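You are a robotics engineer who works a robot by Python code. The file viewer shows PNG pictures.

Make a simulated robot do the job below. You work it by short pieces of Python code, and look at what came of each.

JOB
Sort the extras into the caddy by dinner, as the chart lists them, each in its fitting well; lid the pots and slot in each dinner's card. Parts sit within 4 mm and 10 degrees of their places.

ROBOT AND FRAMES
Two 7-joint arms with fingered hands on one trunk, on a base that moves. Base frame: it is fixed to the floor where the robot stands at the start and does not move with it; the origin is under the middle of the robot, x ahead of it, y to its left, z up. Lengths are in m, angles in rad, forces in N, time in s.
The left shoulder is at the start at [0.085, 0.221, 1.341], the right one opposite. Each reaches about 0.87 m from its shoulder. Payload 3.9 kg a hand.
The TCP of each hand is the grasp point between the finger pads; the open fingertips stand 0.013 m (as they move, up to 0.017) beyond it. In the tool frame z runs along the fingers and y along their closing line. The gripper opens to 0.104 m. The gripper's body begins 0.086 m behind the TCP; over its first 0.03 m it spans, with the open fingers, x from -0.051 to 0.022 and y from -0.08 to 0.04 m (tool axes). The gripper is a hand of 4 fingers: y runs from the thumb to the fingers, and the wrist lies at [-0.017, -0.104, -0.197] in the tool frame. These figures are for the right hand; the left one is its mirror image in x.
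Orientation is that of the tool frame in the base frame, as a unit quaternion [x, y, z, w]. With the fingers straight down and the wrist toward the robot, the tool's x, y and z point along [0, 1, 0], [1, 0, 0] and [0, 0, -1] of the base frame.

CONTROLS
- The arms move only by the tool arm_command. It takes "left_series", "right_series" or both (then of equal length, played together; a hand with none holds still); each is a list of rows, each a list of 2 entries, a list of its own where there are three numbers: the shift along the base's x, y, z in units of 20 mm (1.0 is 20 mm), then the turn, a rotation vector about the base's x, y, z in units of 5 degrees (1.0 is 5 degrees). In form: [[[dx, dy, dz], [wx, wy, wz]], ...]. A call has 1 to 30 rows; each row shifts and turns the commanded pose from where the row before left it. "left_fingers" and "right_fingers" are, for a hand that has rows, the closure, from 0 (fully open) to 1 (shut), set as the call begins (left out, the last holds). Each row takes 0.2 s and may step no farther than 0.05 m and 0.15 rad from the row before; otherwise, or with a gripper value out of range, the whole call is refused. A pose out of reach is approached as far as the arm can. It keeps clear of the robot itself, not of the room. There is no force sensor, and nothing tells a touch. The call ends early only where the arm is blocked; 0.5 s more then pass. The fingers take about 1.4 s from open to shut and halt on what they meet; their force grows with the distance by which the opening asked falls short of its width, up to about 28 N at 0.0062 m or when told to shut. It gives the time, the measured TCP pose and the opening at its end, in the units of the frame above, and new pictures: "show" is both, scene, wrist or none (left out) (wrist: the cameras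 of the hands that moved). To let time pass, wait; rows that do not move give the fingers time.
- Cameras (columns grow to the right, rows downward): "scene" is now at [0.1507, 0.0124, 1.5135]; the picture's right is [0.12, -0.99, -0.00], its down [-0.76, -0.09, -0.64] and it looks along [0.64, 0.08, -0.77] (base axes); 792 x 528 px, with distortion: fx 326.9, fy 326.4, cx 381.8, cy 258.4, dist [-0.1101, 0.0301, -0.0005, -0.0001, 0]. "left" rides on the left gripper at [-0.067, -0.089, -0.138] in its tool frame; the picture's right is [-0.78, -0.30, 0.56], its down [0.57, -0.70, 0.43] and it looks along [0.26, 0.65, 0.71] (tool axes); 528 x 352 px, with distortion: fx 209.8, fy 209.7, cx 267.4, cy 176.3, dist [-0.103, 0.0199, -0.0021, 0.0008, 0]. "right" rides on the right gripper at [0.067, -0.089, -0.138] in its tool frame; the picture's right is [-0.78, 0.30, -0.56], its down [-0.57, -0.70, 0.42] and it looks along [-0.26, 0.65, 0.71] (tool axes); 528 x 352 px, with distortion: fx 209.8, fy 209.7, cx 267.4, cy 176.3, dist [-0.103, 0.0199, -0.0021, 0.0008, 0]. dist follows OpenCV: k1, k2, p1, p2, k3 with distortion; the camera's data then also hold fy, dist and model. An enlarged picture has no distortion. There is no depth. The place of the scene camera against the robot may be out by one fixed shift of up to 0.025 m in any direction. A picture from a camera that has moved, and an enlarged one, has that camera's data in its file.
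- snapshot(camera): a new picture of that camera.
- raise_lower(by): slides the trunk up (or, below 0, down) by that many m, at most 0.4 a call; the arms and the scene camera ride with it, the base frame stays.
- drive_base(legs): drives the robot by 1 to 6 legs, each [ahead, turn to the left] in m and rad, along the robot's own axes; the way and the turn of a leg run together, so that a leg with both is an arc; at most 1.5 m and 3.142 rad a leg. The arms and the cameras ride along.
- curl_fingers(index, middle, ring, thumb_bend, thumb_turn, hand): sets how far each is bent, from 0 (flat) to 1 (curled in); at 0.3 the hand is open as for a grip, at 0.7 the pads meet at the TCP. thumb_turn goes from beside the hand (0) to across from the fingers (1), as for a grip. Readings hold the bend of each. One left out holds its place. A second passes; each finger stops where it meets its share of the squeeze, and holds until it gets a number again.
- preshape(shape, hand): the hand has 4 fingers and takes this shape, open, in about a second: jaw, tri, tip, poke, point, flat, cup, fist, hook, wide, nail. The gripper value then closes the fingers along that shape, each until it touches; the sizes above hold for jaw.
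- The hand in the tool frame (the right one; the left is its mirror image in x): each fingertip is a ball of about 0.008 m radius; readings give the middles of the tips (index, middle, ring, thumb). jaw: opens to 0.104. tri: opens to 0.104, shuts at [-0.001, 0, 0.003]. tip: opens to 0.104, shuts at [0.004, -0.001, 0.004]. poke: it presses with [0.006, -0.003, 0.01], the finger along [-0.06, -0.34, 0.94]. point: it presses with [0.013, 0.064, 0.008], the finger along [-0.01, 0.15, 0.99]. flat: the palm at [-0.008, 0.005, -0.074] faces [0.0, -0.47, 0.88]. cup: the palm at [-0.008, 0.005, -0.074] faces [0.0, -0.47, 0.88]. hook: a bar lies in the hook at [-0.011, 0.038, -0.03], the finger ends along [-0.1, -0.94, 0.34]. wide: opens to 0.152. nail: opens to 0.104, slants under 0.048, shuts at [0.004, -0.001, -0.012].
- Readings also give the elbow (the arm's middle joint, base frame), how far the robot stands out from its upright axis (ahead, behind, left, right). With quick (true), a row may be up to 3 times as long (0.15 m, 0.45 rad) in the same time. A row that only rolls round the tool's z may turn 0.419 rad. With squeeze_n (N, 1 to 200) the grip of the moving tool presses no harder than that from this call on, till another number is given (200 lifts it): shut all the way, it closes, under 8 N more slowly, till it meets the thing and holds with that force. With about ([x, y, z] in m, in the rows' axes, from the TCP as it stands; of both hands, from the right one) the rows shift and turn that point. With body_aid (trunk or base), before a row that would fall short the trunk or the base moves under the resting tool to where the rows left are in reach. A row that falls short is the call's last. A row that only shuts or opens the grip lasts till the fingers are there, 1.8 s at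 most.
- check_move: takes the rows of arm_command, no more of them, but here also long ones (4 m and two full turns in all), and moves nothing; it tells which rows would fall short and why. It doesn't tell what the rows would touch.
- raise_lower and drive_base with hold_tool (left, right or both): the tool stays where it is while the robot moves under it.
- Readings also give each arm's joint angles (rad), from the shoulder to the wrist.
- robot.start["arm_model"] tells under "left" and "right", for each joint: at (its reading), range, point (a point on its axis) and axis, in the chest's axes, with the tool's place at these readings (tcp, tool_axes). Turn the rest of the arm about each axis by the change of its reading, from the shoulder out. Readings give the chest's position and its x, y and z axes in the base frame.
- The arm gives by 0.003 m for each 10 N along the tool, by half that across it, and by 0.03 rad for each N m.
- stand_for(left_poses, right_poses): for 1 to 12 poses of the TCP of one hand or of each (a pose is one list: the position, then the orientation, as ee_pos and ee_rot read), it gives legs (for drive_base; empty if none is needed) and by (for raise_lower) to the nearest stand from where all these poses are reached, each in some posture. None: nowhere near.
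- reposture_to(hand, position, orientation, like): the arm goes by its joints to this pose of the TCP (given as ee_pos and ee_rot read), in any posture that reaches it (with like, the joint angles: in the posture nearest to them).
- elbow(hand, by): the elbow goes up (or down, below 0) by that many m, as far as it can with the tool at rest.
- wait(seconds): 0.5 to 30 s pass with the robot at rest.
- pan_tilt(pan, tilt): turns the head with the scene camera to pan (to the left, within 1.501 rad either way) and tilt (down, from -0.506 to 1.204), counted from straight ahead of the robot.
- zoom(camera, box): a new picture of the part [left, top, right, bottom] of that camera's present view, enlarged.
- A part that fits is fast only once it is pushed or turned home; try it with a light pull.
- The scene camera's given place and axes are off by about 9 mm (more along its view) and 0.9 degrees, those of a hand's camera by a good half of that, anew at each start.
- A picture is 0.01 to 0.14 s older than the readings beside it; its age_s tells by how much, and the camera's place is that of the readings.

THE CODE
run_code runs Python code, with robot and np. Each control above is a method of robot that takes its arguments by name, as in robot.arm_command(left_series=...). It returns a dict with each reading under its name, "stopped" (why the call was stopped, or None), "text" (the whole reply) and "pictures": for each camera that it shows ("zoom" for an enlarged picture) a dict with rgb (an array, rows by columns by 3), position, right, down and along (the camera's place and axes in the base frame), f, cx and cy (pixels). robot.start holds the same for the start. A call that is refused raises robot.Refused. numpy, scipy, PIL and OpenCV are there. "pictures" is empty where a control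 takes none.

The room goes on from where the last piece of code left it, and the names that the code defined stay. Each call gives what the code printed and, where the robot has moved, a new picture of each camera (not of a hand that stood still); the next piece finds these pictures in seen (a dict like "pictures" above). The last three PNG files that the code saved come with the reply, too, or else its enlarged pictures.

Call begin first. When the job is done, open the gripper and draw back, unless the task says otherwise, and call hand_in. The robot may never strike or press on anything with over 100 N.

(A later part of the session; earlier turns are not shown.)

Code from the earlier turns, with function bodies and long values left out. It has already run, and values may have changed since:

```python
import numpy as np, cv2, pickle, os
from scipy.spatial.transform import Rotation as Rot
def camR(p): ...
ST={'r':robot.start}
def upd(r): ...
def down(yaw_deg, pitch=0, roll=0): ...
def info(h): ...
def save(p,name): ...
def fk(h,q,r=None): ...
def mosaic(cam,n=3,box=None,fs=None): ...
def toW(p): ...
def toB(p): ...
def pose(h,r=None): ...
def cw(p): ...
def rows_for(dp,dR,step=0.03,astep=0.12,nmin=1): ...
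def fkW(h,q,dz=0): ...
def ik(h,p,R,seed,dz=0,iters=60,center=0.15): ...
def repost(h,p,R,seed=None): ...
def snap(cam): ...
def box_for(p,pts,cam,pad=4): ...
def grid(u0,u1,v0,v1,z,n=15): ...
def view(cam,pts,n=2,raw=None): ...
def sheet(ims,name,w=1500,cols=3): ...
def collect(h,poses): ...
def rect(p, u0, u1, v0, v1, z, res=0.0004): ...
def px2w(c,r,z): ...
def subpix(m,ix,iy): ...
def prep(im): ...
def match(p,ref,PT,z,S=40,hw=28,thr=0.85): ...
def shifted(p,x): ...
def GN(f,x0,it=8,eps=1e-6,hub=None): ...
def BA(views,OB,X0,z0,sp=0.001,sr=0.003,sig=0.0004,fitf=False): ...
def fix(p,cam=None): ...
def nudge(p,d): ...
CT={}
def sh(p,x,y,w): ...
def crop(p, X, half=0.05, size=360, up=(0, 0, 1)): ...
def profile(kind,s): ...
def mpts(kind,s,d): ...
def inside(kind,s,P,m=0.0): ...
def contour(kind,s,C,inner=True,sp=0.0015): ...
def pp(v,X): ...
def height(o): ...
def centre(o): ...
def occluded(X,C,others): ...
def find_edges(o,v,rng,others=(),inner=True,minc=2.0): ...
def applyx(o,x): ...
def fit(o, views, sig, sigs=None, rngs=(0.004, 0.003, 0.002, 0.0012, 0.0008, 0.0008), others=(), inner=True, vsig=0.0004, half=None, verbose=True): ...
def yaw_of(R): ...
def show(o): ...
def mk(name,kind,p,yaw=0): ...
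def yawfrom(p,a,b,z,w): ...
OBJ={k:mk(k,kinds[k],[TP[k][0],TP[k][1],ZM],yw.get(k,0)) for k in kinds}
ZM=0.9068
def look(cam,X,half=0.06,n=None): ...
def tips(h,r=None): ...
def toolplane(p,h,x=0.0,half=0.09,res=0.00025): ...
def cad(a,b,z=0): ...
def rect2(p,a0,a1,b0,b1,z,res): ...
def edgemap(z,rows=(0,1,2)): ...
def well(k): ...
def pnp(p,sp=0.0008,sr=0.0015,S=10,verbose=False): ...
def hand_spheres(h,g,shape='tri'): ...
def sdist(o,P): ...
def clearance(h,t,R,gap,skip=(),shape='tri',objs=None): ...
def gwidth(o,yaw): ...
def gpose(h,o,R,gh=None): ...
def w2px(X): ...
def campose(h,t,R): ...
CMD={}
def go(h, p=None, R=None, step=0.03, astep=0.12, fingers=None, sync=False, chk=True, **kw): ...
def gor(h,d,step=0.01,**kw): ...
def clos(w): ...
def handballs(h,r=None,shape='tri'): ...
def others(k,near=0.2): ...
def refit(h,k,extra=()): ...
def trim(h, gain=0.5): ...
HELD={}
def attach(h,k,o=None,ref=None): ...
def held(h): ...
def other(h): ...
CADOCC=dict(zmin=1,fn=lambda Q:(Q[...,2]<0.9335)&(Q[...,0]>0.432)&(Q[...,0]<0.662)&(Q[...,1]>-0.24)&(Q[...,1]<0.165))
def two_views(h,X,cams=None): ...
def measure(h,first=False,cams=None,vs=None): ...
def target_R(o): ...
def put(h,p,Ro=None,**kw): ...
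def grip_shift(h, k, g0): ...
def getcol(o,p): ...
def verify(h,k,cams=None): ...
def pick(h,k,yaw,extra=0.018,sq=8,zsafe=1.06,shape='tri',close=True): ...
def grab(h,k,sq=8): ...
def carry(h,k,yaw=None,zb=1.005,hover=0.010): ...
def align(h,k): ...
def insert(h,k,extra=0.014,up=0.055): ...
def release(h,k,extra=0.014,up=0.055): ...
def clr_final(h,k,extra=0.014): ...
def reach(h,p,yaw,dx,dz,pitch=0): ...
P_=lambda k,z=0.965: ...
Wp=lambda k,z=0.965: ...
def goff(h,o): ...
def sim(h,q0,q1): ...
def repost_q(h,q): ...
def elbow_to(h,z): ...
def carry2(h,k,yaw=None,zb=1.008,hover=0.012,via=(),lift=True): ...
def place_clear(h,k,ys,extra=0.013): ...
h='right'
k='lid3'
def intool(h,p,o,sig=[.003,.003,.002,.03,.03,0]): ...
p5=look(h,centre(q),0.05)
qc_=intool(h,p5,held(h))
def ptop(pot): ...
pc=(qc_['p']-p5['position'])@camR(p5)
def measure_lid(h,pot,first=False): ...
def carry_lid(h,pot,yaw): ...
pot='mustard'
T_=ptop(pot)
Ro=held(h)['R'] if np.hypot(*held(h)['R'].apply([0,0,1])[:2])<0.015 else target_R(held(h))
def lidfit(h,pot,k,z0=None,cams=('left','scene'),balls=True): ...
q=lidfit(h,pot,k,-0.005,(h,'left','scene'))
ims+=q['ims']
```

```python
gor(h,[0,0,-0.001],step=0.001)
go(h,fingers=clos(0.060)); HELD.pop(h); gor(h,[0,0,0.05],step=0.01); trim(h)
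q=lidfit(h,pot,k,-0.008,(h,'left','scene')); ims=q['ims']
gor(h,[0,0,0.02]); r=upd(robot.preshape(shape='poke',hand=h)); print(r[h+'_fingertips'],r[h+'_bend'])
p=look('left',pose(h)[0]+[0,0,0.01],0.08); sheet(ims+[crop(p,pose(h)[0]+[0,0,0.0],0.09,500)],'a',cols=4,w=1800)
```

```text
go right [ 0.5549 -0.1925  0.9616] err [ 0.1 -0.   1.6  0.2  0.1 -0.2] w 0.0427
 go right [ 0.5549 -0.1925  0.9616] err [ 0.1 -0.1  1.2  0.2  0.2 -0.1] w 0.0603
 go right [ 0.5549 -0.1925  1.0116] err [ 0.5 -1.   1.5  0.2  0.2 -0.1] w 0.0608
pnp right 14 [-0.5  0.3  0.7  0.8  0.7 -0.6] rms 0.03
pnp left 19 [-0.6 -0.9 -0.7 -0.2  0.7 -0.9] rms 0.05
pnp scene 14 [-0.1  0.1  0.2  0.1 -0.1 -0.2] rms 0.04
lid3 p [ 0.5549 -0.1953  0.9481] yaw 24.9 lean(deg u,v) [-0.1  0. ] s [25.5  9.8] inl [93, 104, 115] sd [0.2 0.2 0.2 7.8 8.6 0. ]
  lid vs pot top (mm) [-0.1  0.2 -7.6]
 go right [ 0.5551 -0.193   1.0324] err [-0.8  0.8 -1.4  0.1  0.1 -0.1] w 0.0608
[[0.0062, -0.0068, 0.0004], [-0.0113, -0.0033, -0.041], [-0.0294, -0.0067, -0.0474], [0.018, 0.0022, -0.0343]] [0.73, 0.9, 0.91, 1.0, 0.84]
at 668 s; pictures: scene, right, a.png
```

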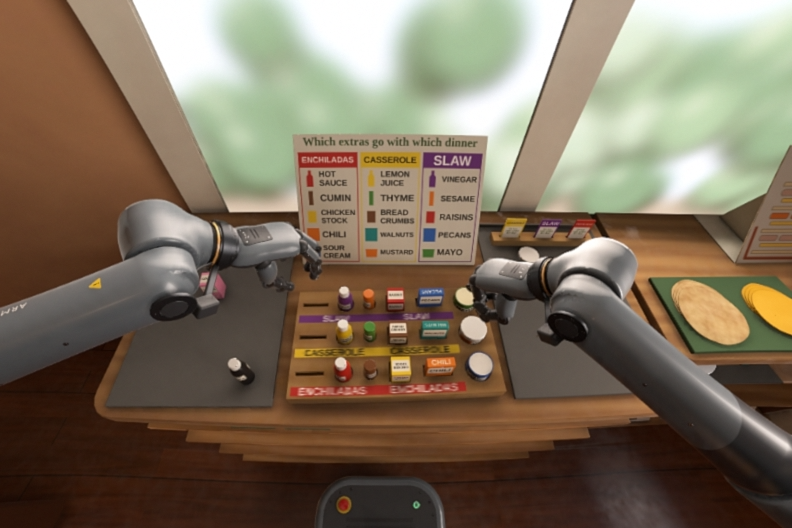

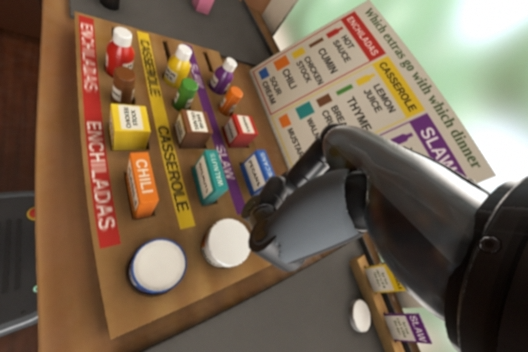

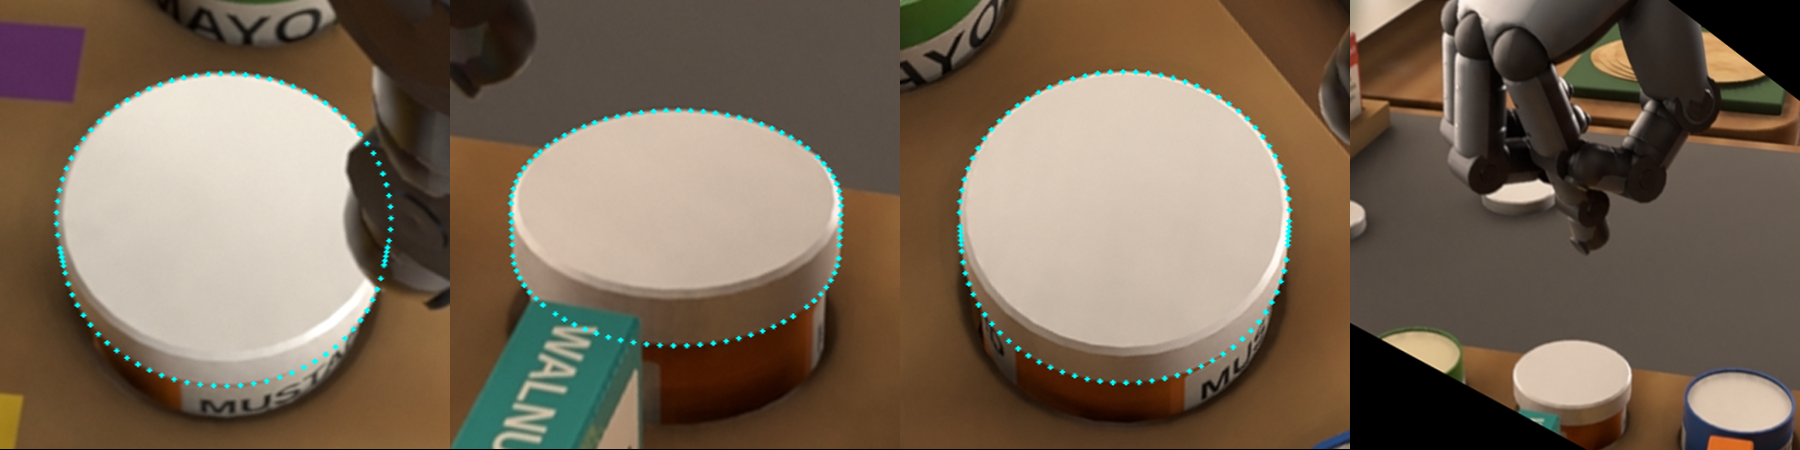

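```python
def press(h,k,yaw=45,depths=(0,2,4,6,8)):
    o=OBJ[k]; top=o['p']+[0,0,height(o)]; Rp=down(yaw); t=top-Rp.apply([0.006,-0.003,0.011])
    go(h,[t[0],t[1],CMD[h][0][2]],Rp,squeeze_n=200); trim(h,0.4); go(h,t+[0,0,0.012],step=0.015); trim(h,0.4); go(h,t+[0,0,0.003],step=0.004)
    for d in depths:
        r=go(h,t-[0,0,d/1000],step=0.001); print('   depth',d,'tip',r[h+'_fingertips'][0])
    upd(robot.wait(seconds=0.8)); print('   give',np.round((pose(h)[0]-CMD[h][0])*1000,1))
    p=look('left',top,0.05)
    go(h,t+[0,0,0.004],step=0.003); go(h,t+[0,0,0.06],step=0.015); trim(h)
    return crop(p,top,0.05,500)
im=press(h,k); q=lidfit(h,pot,k,-0.008,('left','scene'),balls=False); sheet([im]+q['ims'],'a',cols=3,w=1500)
```

```text
go right [ 0.5613 -0.1974  1.0324] err [-0.7 -0.9 -0.2  0.1  0.1 -0.1] w 0.0002
 go right [ 0.5613 -0.1974  0.9809] err [ 1.3  0.1 -0.6 -0.1  0.  -0.1] w 0.0002
 go right [ 0.5613 -0.1974  0.9719] err [-1.   2.  -1.1  0.1  0.1 -0. ] w 0.0002
 go right [ 0.5613 -0.1974  0.9689] err [-0.9  0.5 -0.7  0.  -0.  -0. ] w 0.0002
   depth 0 tip [0.0059, -0.0121, -0.0014]
 go right [ 0.5613 -0.1974  0.9669] err [-1.   1.2  0.5  0.  -0.  -0. ] w 0.0002
   depth 2 tip [0.0059, -0.0121, -0.0014]
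 go right [ 0.5613 -0.1974  0.9649] err [-1.   1.1  1.1  0.  -0.  -0. ] w 0.0002
   depth 4 tip [0.0059, -0.0121, -0.0014]
 go right [ 0.5613 -0.1974  0.9629] err [-1.2  1.3  2.2  0.1 -0.2 -0. ] w 0.0002
   depth 6 tip [0.0058, -0.0107, -0.0023]
 go right [ 0.5613 -0.1974  0.9609] err [-1.5 -0.3  6.1  0.1 -0.1  0.1] w 0.0002
   depth 8 tip [0.0061, -0.0102, -0.0004]
   give [-1.4 -0.3  6.1]
 go right [ 0.5613 -0.1974  0.9729] err [-0.1  0.1 -0.2  0.1 -0.1 -0. ] w 0.0002
 go right [ 0.5613 -0.1974  1.0289] err [-0.8  1.2  0.3  0.1 -0.1 -0. ] w 0.0002
pnp left 19 [ 0.1  0.6 -0.2 -0.  -0.6 -0.1] rms 0.04
pnp scene 14 [-0.   0.1  0.1  0.  -0.1 -0.2] rms 0.03
lid3 p [ 0.5561 -0.1942  0.9481] yaw 24.9 lean(deg u,v) [-0.  0.] s [25.5  9.8] inl [101, 114] sd [0.2 0.4 0.4 8.8 9.8 0. ]
  lid vs pot top (mm) [ 1.   1.3 -7.7]
at 679 s; pictures: scene, right, a.png
```

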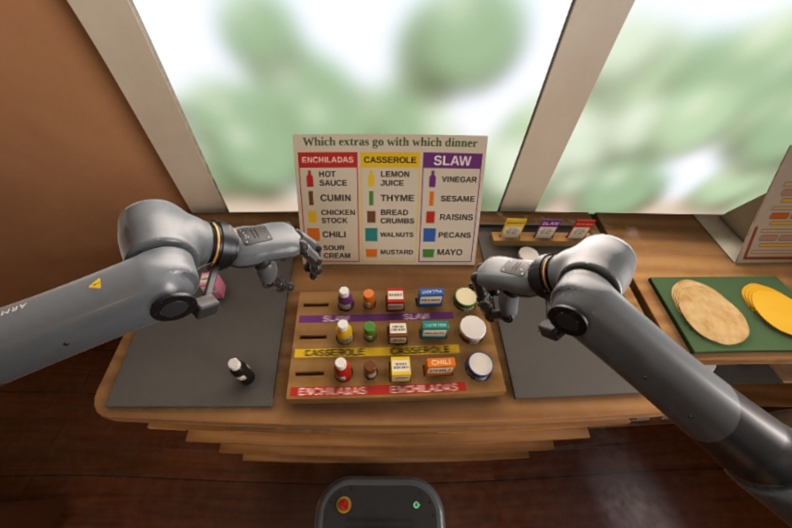

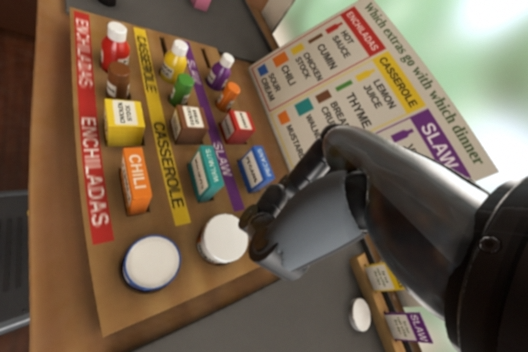

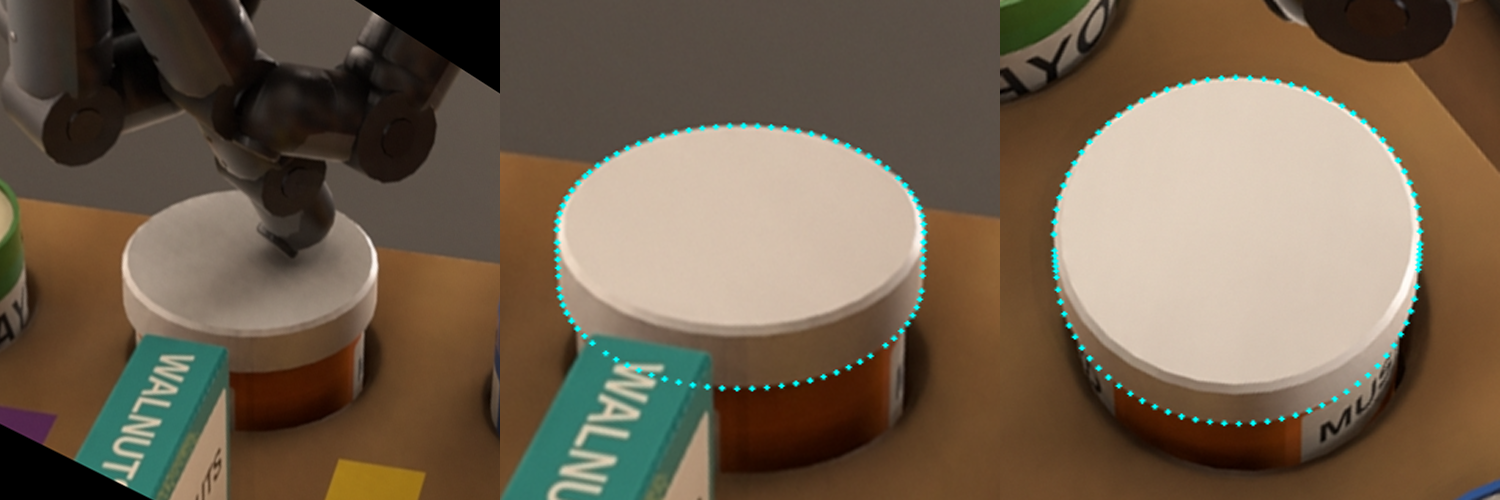

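```python
def pulltest(h,k,pot,yaw=45,up=0.005):
    o=OBJ[k]; Rg=down(yaw); g=gpose(h,o,Rg,0.006); objs={j:v for j,v in OBJ.items() if j not in(k,pot)}
    print('clearance',clearance(h,g,Rg,0.060,objs=objs))
    upd(robot.preshape(shape='tri',hand=h)); go(h,[g[0],g[1],CMD[h][0][2]],Rg,fingers=clos(0.060)); trim(h,0.4)
    go(h,g+[0,0,0.02],step=0.015); trim(h,0.4); go(h,g,step=0.005)
    go(h,fingers=1.0,squeeze_n=5); go(h); print(ST['r'][h+'_fingertips'])
    c=centre(o)-[0,0,0.006]; a=[look(h,c,0.05),look('left',c,0.05),look('scene',c,0.05)]
    gor(h,[0,0,up],step=0.002); b=[look(h,c,0.05),look('left',c,0.05),look('scene',c,0.05)]
    return [crop(p,c,0.04,500) for p in a+b]
ims=pulltest(h,k,pot); sheet(ims,'a',cols=3,w=1500)
```

```text
clearance (np.float64(0.010606540055160256), 'walnuts')
 go right [ 0.5561 -0.1935  1.0291] err [-0.6  1.2 -0.5  0.1 -0.1 -0.1] w 0.0613
 go right [ 0.5561 -0.1935  0.9776] err [ 0.2 -1.   0.3  0.1 -0.  -0.1] w 0.0603
 go right [ 0.5561 -0.1935  0.9576] err [-0.1  0.7 -0.7  0.  -0.  -0. ] w 0.0603
 go right [ 0.5561 -0.1935  0.9576] err [ 0.1  0.7 -0.8  0.  -0.  -0. ] w 0.0441
 go right [ 0.5561 -0.1935  0.9576] err [ 0.   0.8 -0.6  0.  -0.  -0. ] w 0.0436
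[[0.0099, 0.0293, 0.0038], [-0.0114, 0.0296, 0.0041], [-0.0295, -0.0056, -0.0623], [-0.0005, -0.0302, 0.0034]]
 go right [ 0.5561 -0.1935  0.9626] err [-0.7 -0.  -0.3  0.  -0.  -0. ] w 0.0436
at 686 s; pictures: scene, right, a.png
```

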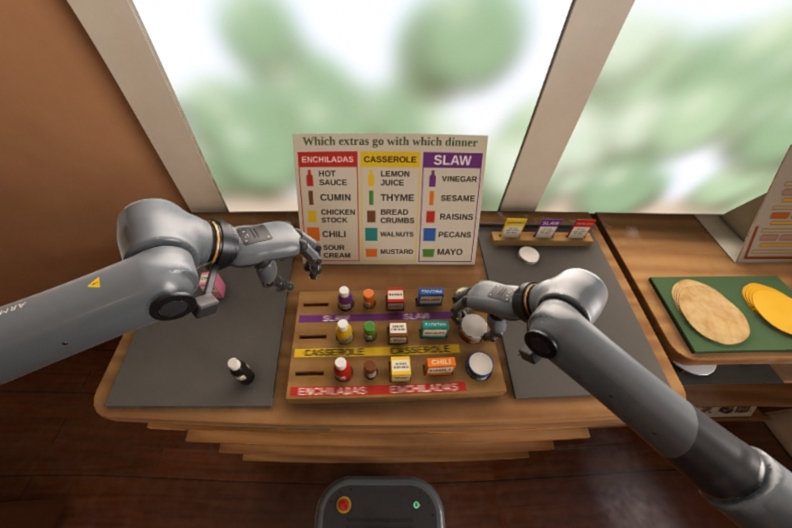

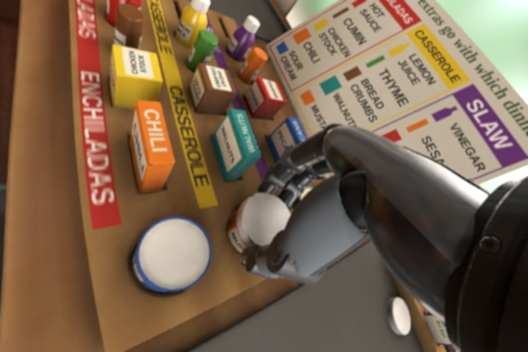

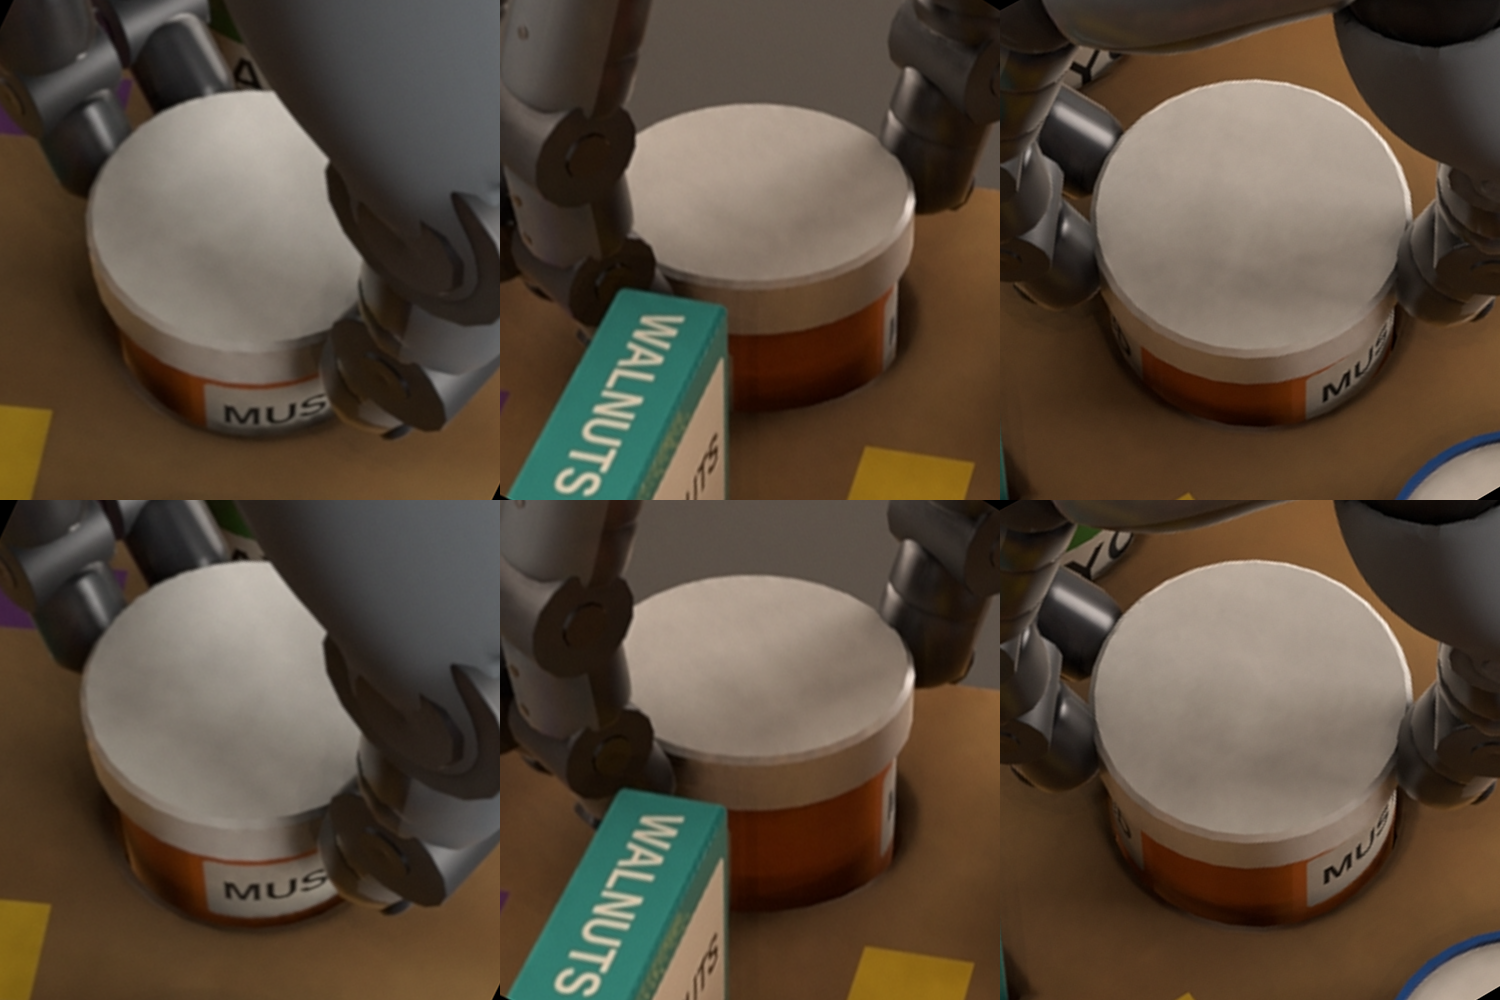

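```python
def setback(h,k,pot,up=0.005,d=(0,0)):
    gor(h,[d[0],d[1],-up],step=0.002); go(h,fingers=clos(0.060)); gor(h,[0,0,0.05],step=0.01); trim(h)
    q=lidfit(h,pot,k,-0.0077,(h,'left','scene')); print('  LID vs well',np.round((q['p']-well(pot))*1000,1)); return q['ims']
ims0=setback(h,k,pot,d=(-0.0003,-0.0006))
def picklid(h,k,yaw):
    o=OBJ[k]; Rg=down(yaw,1.0); g=gpose(h,o,Rg)
    go(h,[g[0],g[1],1.02],Rg,fingers=clos(0.064)); trim(h); go(h,[g[0],g[1],0.955],step=0.02); trim(h); info(h)
    q=refit(h,k); OBJ[k]=q; g=gpose(h,q,Rg); assert np.linalg.norm(q['p']-o['p'])<0.003
    go(h,[g[0],g[1],0.937],step=0.01); trim(h,0.4); go(h,[g[0],g[1],0.927],step=0.005,fingers=clos(0.060)); trim(h,0.3)
    go(h,[g[0],g[1],0.9198],step=0.002); print((tips(h)[:,2]-ZM)*1000)
    go(h,fingers=1.0,squeeze_n=3); go(h); print(ST['r'][h+'_fingertips'],(tips(h)[:,2]-ZM)*1000)
    grip_shift(h,k,None); attach(h,k,ref=(CMD[h][0]+[0,0,0.001],CMD[h][1])); gor(h,[0,0,0.008],step=0.003)
    p=look(h,centre(held(h)),0.05); qq=intool(h,p,held(h)); pc=(qq['p']-p['position'])@camR(p); pl=CT[h][0]+CT[h][1].apply(pc)
    assert pl[2]<0.0165, 'lid not held'
    HELD[h]=(k,pl,CT[h][1]*Rot.from_matrix(camR(p).T)*qq['R']); return q['ims']+qq['ims']
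k='lid2'; pot='mayo'; go(h,[0.58,-0.30,1.02],down(30)); ims=picklid(h,k,25); sheet(ims0+ims,'a',cols=5,w=1800)
```

```text
go right [ 0.5558 -0.1941  0.9576] err [ 0.4  0.9 -0.3  0.  -0.  -0. ] w 0.0434
 go right [ 0.5558 -0.1941  0.9576] err [ 0.2  0.9 -0.5  0.  -0.  -0. ] w 0.0591
 go right [ 0.5558 -0.1941  1.0076] err [-0.5  1.4  1.3  0.  -0.  -0. ] w 0.0596
pnp right 15 [-0.2 -0.3  0.4  1.1  0.2 -0.1] rms 0.03
pnp left 19 [ 0.2  0.6 -0.1 -0.1 -0.7 -0.2] rms 0.05
pnp scene 14 [-0.2  0.2  0.2 -0.1 -0.2 -0.3] rms 0.05
lid3 p [ 0.5558 -0.195   0.9484] yaw 24.9 lean(deg u,v) [-0.2 -0.1] s [25.5  9.8] inl [92, 103, 116] sd [0.2 0.2 0.2 7.8 8.6 0. ]
  lid vs pot top (mm) [ 0.7  0.5 -7.4]
  LID vs well [ 0.   0.2 14.4]
 go right [ 0.58 -0.3   1.02] err [ 0.4 -0.8 -0.1 -0.3  0.1  0.2] w 0.0596
 go right [ 0.6606 -0.4614  1.02  ] err [-0.4 -1.2 -1.  -0.3  0.   0.6] w 0.0626
 go right [ 0.6606 -0.4614  0.955 ] err [-0.5 -1.3  0.3 -0.1  0.   0.3] w 0.0626
right t 695.0 pos [ 0.6601 -0.4627  0.9553] yaw 25.6 z [ 0.0153  0.003  -0.9999] w 0.0626 q [0.07, 0.972, -0.105, 1.6, 1.239, -0.956, -0.452] elb [0.4197, -0.5816, 1.1863]
lid2 p [ 0.66   -0.4627  0.9068] yaw 0.0 lean(deg u,v) [0. 0.] s [25.5  9.8] inl [99] sd [0.2 0.2 0.  0.  0.  0. ]
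  shift [-0.4 -0.7  0. ]
 go right [ 0.6602 -0.4621  0.937 ] err [-0.3  1.1 -0.3 -0.2 -0.2 -0. ] w 0.0626
 go right [ 0.6602 -0.4621  0.927 ] err [ 0.1  0.6  0.5 -0.1 -0.  -0. ] w 0.0594
 go right [ 0.6602 -0.4621  0.9198] err [ 0.8 -0.2  0.6 -0.3  0.  -0. ] w 0.0598
[ 9.6012 10.8079 67.3744  9.9789]
 go right [ 0.6602 -0.4621  0.9198] err [ 0.4 -0.3  0.9 -0.1  0.1 -0. ] w 0.043
 go right [ 0.6602 -0.4621  0.9198] err [ 0.5 -0.4  0.9 -0.1  0.1 -0. ] w 0.043
[[0.0092, 0.0278, 0.0037], [-0.0107, 0.0274, 0.0042], [-0.0304, -0.008, -0.0576], [-0.0003, -0.034, 0.0033]] [10.5338 10.1592 71.5797 10.1206]
  expected slide [-1.1 -0.5 -0. ]
 go right [ 0.6602 -0.4621  0.9278] err [ 0.5  0.2 -0.  -0.2 -0.   0.1] w 0.0428
in camera [ -8.42  43.39 180.15] tool [ 0.6 -2.3 14.9] axis [-0.5  0.3] [59]
at 700 s; pictures: scene, right, a.png
```

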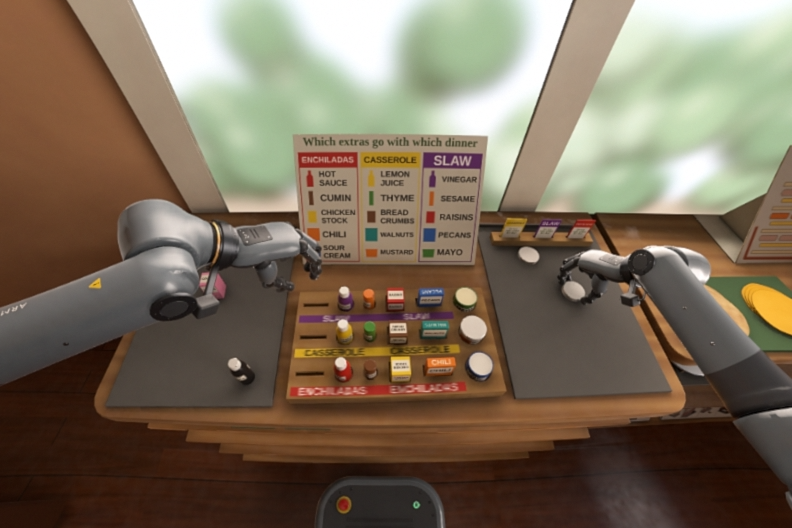

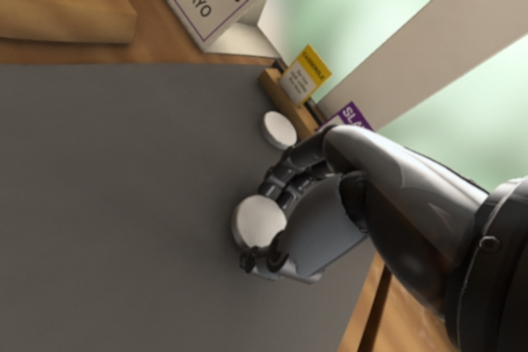

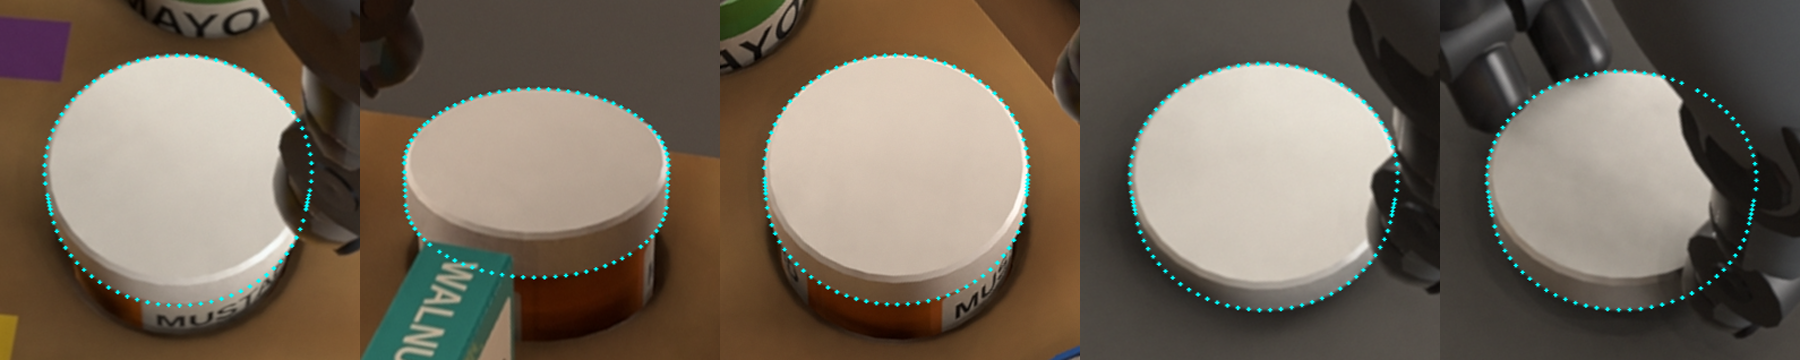

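```python
carry_lid(h,pot,40); q=measure_lid(h,pot); ims=q['ims']
T_=ptop(pot); put(h,T_+[0,0,0.0025],target_R(held(h)),step=0.003); q=measure_lid(h,pot); sheet(ims+q['ims'],'a',cols=6,w=1800)
```

```text
go right [ 0.6602 -0.4621  1.005 ] err [ 0.9  0.   0.3 -0.2 -0.   0.1] w 0.0435
 go right [ 0.631  -0.319   1.0049] err [ 0.1 -0.1 -0.6 -0.2  0.5 -0.3] w 0.0435
 go right [ 0.631  -0.1929  1.0049] err [-0.4  1.9  0.4 -0.3  0.4 -0.1] w 0.0435
 go right [ 0.631  -0.1929  0.9775] err [ 0.6  2.5 -0.8 -0.1 -0.1 -0.1] w 0.0435
right t 707.1 pos [ 0.6316 -0.1904  0.9767] yaw 39.9 z [ 0.0112 -0.0047 -0.9999] w 0.0435 q [0.152, 0.808, -0.482, 2.065, 0.775, -1.065, 0.007] elb [0.435, -0.5388, 1.1414]
pnp right 12 [-0.3 -0.9 -0.3 -0.7  0.4 -0.3] rms 0.04
pnp left 12 [ 0.   0.8  0.2  0.3 -0.7 -0.1] rms 0.03
pnp scene 8 [-0.3  0.1  0.4  0.1 -0.2 -0.2] rms 0.05
lid2 p [ 0.629  -0.193   0.9618] yaw 14.6 lean(deg u,v) [-0.6  0.1] s [25.5  9.8] inl [60, 81, 83] sd [0.2 0.2 0.2 6.3 6.8 0. ]
  lid vs pot top (mm) [-0.   0.9  6.2] moved in fit [-0.   0.9 -0.8]
 go right [ 0.6312 -0.1937  0.9738] err [-0.3  1.9 -2.1 -0.2 -0.1 -0.1] w 0.0435
pnp right 12 [-0.9 -1.4  0.5 -0.8  0.4  0. ] rms 0.04
pnp left 12 [ 0.1  0.7  0.2  0.4 -0.6 -0.1] rms 0.03
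pnp scene 9 [-0.3  0.1  0.4  0.1 -0.3 -0.2] rms 0.05
lid2 p [ 0.6289 -0.1944  0.9584] yaw 14.6 lean(deg u,v) [-0.3  0.1] s [25.5  9.8] inl [58, 81, 79] sd [0.2 0.2 0.2 6.2 6.6 0. ]
  lid vs pot top (mm) [-0.1 -0.5  2.8] moved in fit [-0.1 -0.5  0.3]
at 708 s; pictures: scene, right, a.png
```

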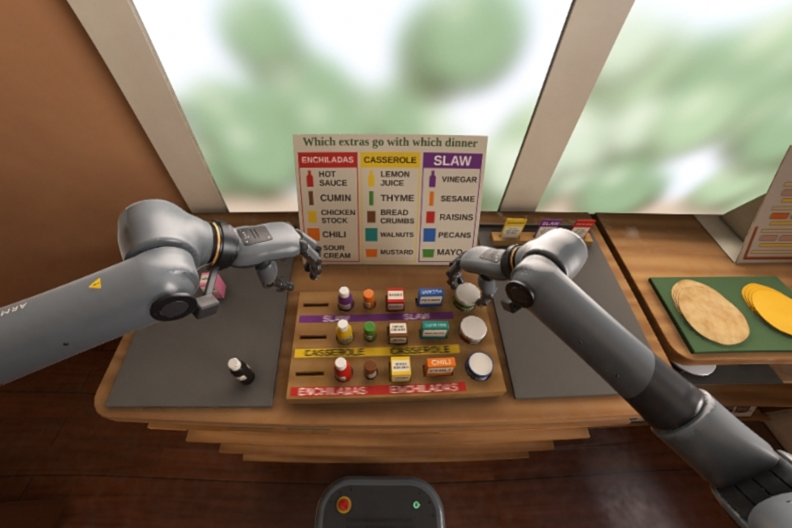

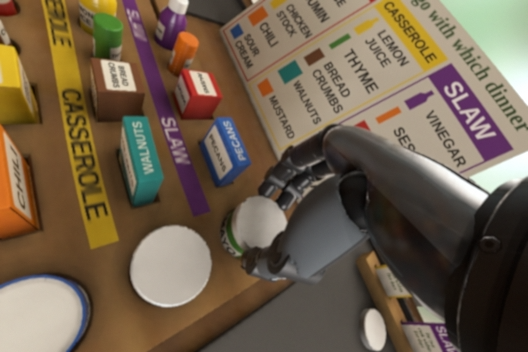

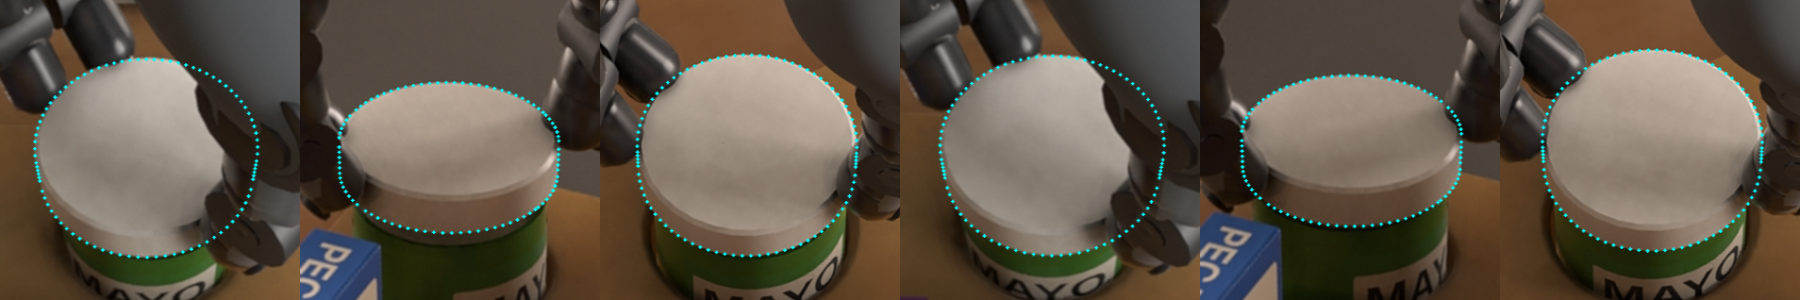

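```python
def setlid(h,k,pot):
    T_=ptop(pot); o=held(h); e=o['p']-T_; assert np.hypot(e[0],e[1])<0.0012; Ro=o['R']
    put(h,T_+[-0.25*-e[0]*0,0,0.001]+np.r_[0.3*e[:2],0],Ro,step=0.003); gor(h,[0,0,-0.005],step=0.0015)
    q=lidfit(h,pot,k,-0.004,(h,'left','scene')); d=q['p']-T_
    assert d[2]<-0.002 and np.hypot(*q['R'].apply([0,0,1])[:2])<0.04, 'lid hangs'
    gor(h,[0,0,-0.0082-d[2]],step=0.001)
    go(h,fingers=clos(0.060)); HELD.pop(h); gor(h,[0,0,0.05],step=0.01); trim(h)
    q=lidfit(h,pot,k,-0.0077,(h,'left','scene')); assert (q['p']-T_)[2]<-0.0065; return q['ims']
def press(h,k,yaw=45,depths=(0,3,6,8)):
    o=OBJ[k]; top=o['p']+[0,0,height(o)]; Rp=down(yaw)
    gor(h,[0,0,0.02]); upd(robot.preshape(shape='poke',hand=h)); go(h,None,Rp,squeeze_n=200); go(h); f=np.array(ST['r'][h+'_fingertips'][0]); print('tip',f)
    t=top-Rp.apply([f[0],f[1]+0.002,0.0095])
    go(h,[t[0],t[1],CMD[h][0][2]],Rp); trim(h,0.4); go(h,t+[0,0,0.012],step=0.015); trim(h,0.4); go(h,t+[0,0,0.003],step=0.004)
    for d in depths:
        r=go(h,t-[0,0,d/1000],step=0.001); print('   depth',d,'tip',r[h+'_fingertips'][0])
    upd(robot.wait(seconds=0.8)); print('   give',np.round((pose(h)[0]-CMD[h][0])*1000,1))
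    p=look('left',top,0.05)
    go(h,t+[0,0,0.004],step=0.003); go(h,t+[0,0,0.06],step=0.015); trim(h)
    return crop(p,top,0.05,500)
ims0=setlid(h,k,pot); im=press(h,k,40,(0,3,6,7)); q=lidfit(h,pot,k,-0.0077,('left','scene'),balls=False)
ims=pulltest(h,k,pot,40); sheet(ims0+[im]+q['ims'],'b',cols=6,w=1800); sheet(ims,'a',cols=3,w=1350)
```

```text
go right [ 0.6313 -0.1934  0.9719] err [-0.4 -0.3 -0.  -0.1 -0.2 -0.1] w 0.0435
 go right [ 0.6313 -0.1934  0.9669] err [-0.4  2.   0.6 -0.2 -0.1 -0.1] w 0.0435
pnp right 12 [-0.9  0.2 -0.3  0.5  0.8 -0.5] rms 0.05
pnp left 12 [ 0.2  0.7  0.2  0.4 -0.6 -0.2] rms 0.04
pnp scene 9 [-0.3  0.1  0.4  0.1 -0.2 -0.3] rms 0.04
lid2 p [ 0.6288 -0.1942  0.9514] yaw 14.6 lean(deg u,v) [-0.6  0.3] s [25.5  9.8] inl [58, 76, 82] sd [0.2 0.2 0.2 7.5 8.2 0. ]
  lid vs pot top (mm) [-0.2 -0.2 -4.2]
 go right [ 0.6313 -0.1934  0.9629] err [ 0.2  1.2  0.6 -0.1 -0.2 -0.1] w 0.0435
 go right [ 0.6313 -0.1934  0.9629] err [ 0.2  1.2  0.6 -0.1 -0.2 -0.1] w 0.0599
 go right [ 0.6313 -0.1934  1.0129] err [ 0.1  0.7 -0.6 -0.1 -0.2 -0.1] w 0.06
pnp right 12 [-0.5 -0.7  0.4 -0.6  0.6 -0.3] rms 0.04
pnp left 12 [ 0.1  0.8  0.2  0.3 -0.6 -0.2] rms 0.03
pnp scene 9 [-0.3  0.1  0.4 -0.  -0.3 -0.1] rms 0.05
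lid2 p [ 0.6289 -0.1937  0.9481] yaw 14.6 lean(deg u,v) [-0.  -0.2] s [25.5  9.8] inl [93, 103, 114] sd [0.2 0.2 0.2 7.2 8.  0. ]
  lid vs pot top (mm) [-0.1  0.2 -7.5]
 go right [ 0.6313 -0.193   1.0326] err [ 0.3 -0.1 -0.1 -0.1 -0.1 -0.1] w 0.06
 go right [ 0.6313 -0.193   1.0326] err [ 0.6 -0.3  0.1  0.1  0.4 -0.1] w 0.0
 go right [ 0.6313 -0.193   1.0326] err [ 0.4  0.1 -0.   0.1  0.4 -0.1] w 0.0
tip [ 0.0061 -0.0089  0.0001]
 go right [ 0.6381 -0.1939  1.0326] err [ 1.1 -0.8  0.3  0.1  0.4 -0.1] w 0.0
 go right [ 0.6381 -0.1939  0.9794] err [-0.5 -0.2 -1.5  0.1  0.2 -0.1] w 0.0
 go right [ 0.6381 -0.1939  0.9704] err [-0.7  1.4  0.3  0.   0.1 -0. ] w 0.0
 go right [ 0.6381 -0.1939  0.9674] err [ 1.   0.7  0.7  0.   0.1 -0. ] w 0.0
   depth 0 tip [0.0061, -0.0089, 0.0001]
 go right [ 0.6381 -0.1939  0.9644] err [ 0.9  0.5  3.4  0.1 -0.  -0. ] w 0.0
   depth 3 tip [0.0065, -0.0082, -0.0001]
 go right [ 0.6381 -0.1939  0.9614] err [-1.8 -1.4  8.9  0.1 -0.2 -0. ] w 0.0
   depth 6 tip [0.0068, -0.0016, 0.0013]
 go right [ 0.6381 -0.1939  0.9604] err [-1.9 -1.3 10.3  0.2 -0.1  0.1] w 0.0
   depth 7 tip [0.0069, -0.0013, 0.0029]
   give [-1.2 -0.7 10.7]
 go right [ 0.6381 -0.1939  0.9714] err [ 0.3  1.6  2.9  0.1 -0.   0.1] w 0.0
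 go right [ 0.6381 -0.1939  1.0274] err [ 0.1 -0.1  1.2 -0.   0.  -0.2] w 0.0
pnp left 12 [ 0.   0.4 -0.5  1.1 -0.4 -0. ] rms 0.03
pnp scene 9 [-0.3  0.1  0.4  0.1 -0.1 -0.1] rms 0.03
lid2 p [ 0.6292 -0.1936  0.9483] yaw 14.6 lean(deg u,v) [ 0.1 -0. ] s [25.5  9.8] inl [104, 115] sd [0.3 0.4 0.4 7.6 8.5 0. ]
  lid vs pot top (mm) [ 0.2  0.3 -7.3]
clearance (np.float64(0.01226669456747961), 'pecans')
 go right [ 0.6293 -0.1929  1.028 ] err [ 0.   0.2  0.4  0.2  0.  -0. ] w 0.0633
 go right [ 0.6293 -0.1929  0.9778] err [ 0.7  1.2 -0.8  0.1  0.2  0. ] w 0.0583
 go right [ 0.6293 -0.1929  0.9578] err [-0.9 -0.6  1.   0.   0.1  0. ] w 0.0583
 go right [ 0.6293 -0.1929  0.9578] err [-0.9 -0.5  1.2  0.   0.1  0. ] w 0.0441
 go right [ 0.6293 -0.1929  0.9578] err [-0.8 -0.5  0.8  0.   0.1  0. ] w 0.0442
[[0.0084, 0.0275, 0.004], [-0.0111, 0.0294, 0.0047], [-0.0303, -0.0066, -0.06], [0.0, -0.0313, 0.0036]]
 go right [ 0.6293 -0.1929  0.9628] err [-0.2 -0.1 -1.3 -0.   0.  -0. ] w 0.0437
at 733 s; pictures: scene, right, b.png, a.png
```

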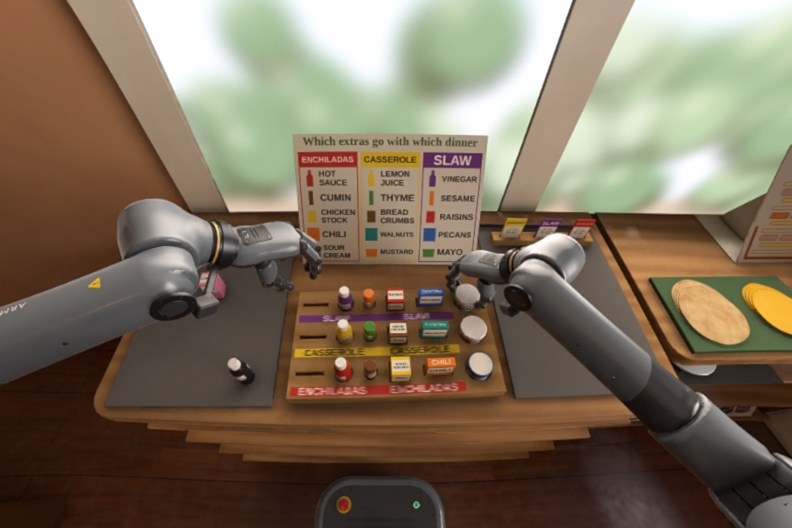

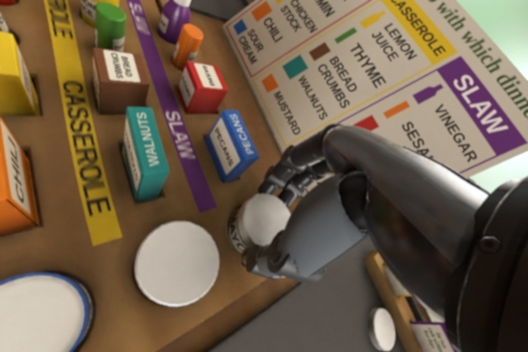

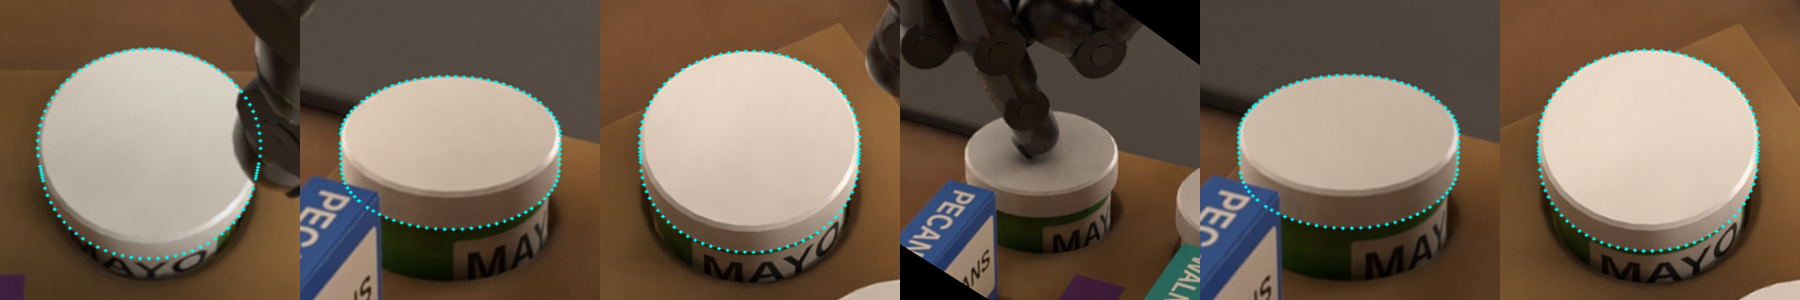

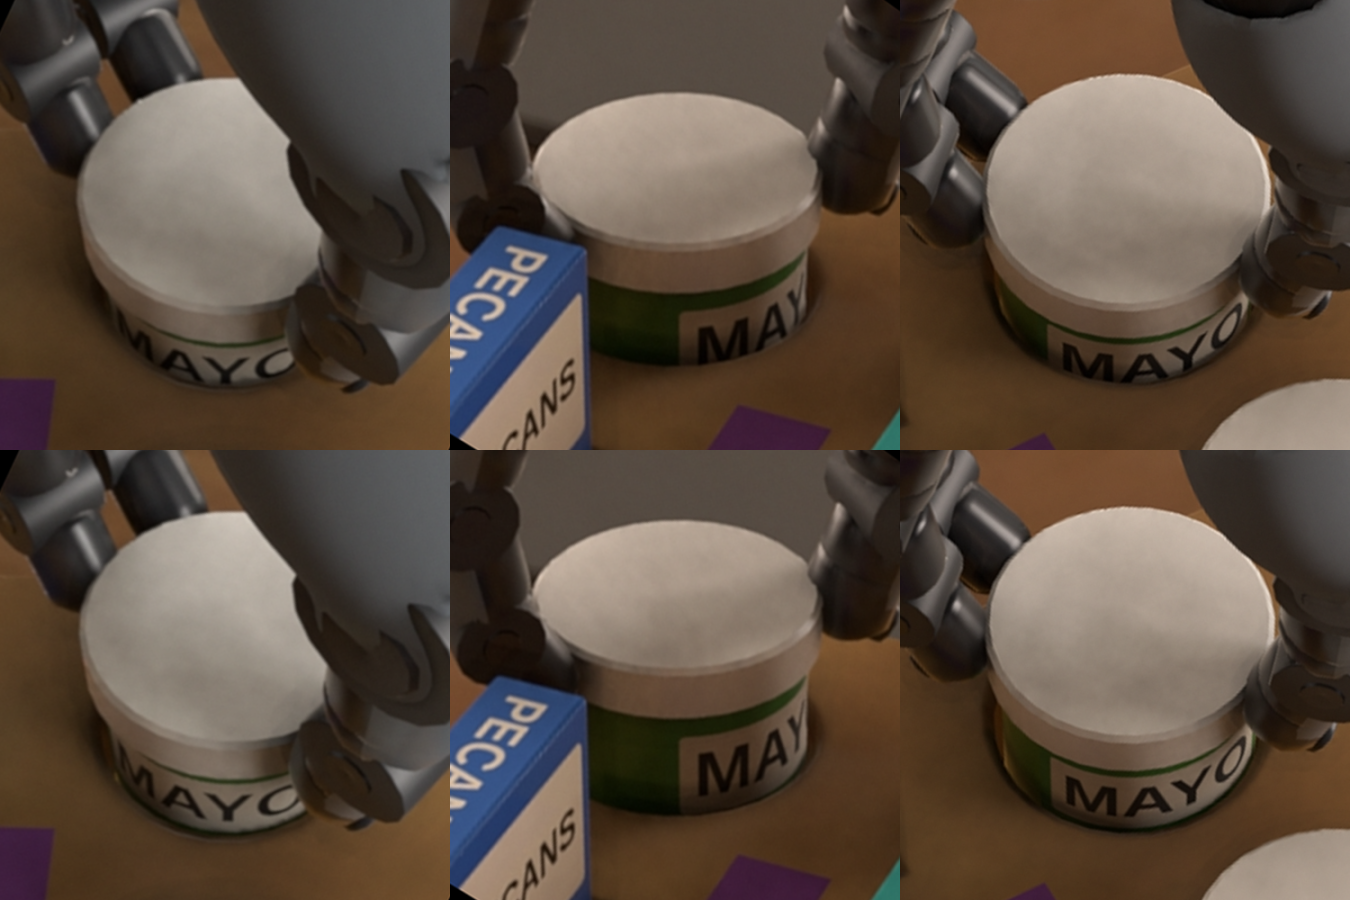

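```python
ims0=setback(h,k,pot)
go(h,[0.66,-0.36,1.04],down(20)); elbow_to(h,1.22)
pz=look(h,[0.80,-0.40,0.92],0.10,3); pz2=look('scene',[0.80,-0.44,0.92],0.13,5)
bx=(0.72,0.88,-0.60,-0.28)
def gridded(im,bx,res):
    im=im.copy()
    for u in np.arange(bx[0],bx[1],0.01): r_=int(round((bx[1]-u)/res)); cv2.line(im,(0,r_),(25,r_),(0,255,255),1); cv2.putText(im,'%.2f'%u,(27,r_+4),0,0.4,(0,255,255))
    return im
save(np.vstack([gridded(rect(p,*bx,z,0.0003),bx,0.0003) for p,z in((pz,ZM),(pz2,ZM))]),'a')
for y in(70,80,90):
    print(y,[round(reach(h,[0.770,-0.389,0.92],y,0,dz),2) for dz in(0,-0.04,-0.08,-0.12)],[round(reach(h,[0.770,-0.389,1.02],y,0,dz),2) for dz in(0,-0.04,-0.08,-0.12)])
```

```text
go right [ 0.6293 -0.1929  0.9578] err [-0.   0.   0.8  0.   0.1  0. ] w 0.0437
 go right [ 0.6293 -0.1929  0.9578] err [-0.   0.1  1.   0.   0.1  0. ] w 0.0596
 go right [ 0.6293 -0.1929  1.0078] err [-0.2  1.4 -0.4  0.   0.1  0. ] w 0.0597
pnp right 12 [-0.2 -0.  -0.1 -0.3  0.3  0.7] rms 0.03
pnp left 12 [ 0.   0.3 -0.5  1.3 -0.4  0.1] rms 0.04
pnp scene 10 [-0.3  0.1  0.4  0.  -0.2 -0.1] rms 0.05
lid2 p [ 0.6297 -0.1943  0.9483] yaw 14.6 lean(deg u,v) [-0.  -0.1] s [25.5  9.8] inl [93, 105, 115] sd [0.2 0.2 0.2 7.2 7.7 0. ]
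  lid vs pot top (mm) [ 0.6 -0.4 -7.2]
  LID vs well [-0.1 -0.  14.3]
 go right [ 0.66 -0.36  1.04] err [ 0.1 -1.3  0.3  0.2 -0.2  0.3] w 0.0598
right t 739.4 pos [ 0.6612 -0.3603  1.0411] yaw 20.2 z [ 0.0028  0.0002 -1.    ] w 0.0598 q [0.084, 1.14, -0.216, 1.991, 1.04, -0.99, 0.141] elb [0.4233, -0.6024, 1.2243]
70 [-1, np.float64(0.42), np.float64(0.62), np.float64(0.6)] [np.float64(0.61), np.float64(0.59), np.float64(0.56), np.float64(0.52)]
80 [-1, -1, -1, np.float64(0.47)] [np.float64(0.36), np.float64(0.46), np.float64(0.43), np.float64(0.4)]
90 [-1, -1, -1, -1] [-1, -1, -1, np.float64(0.23)]
at 739 s; pictures: scene, right, a.png
```

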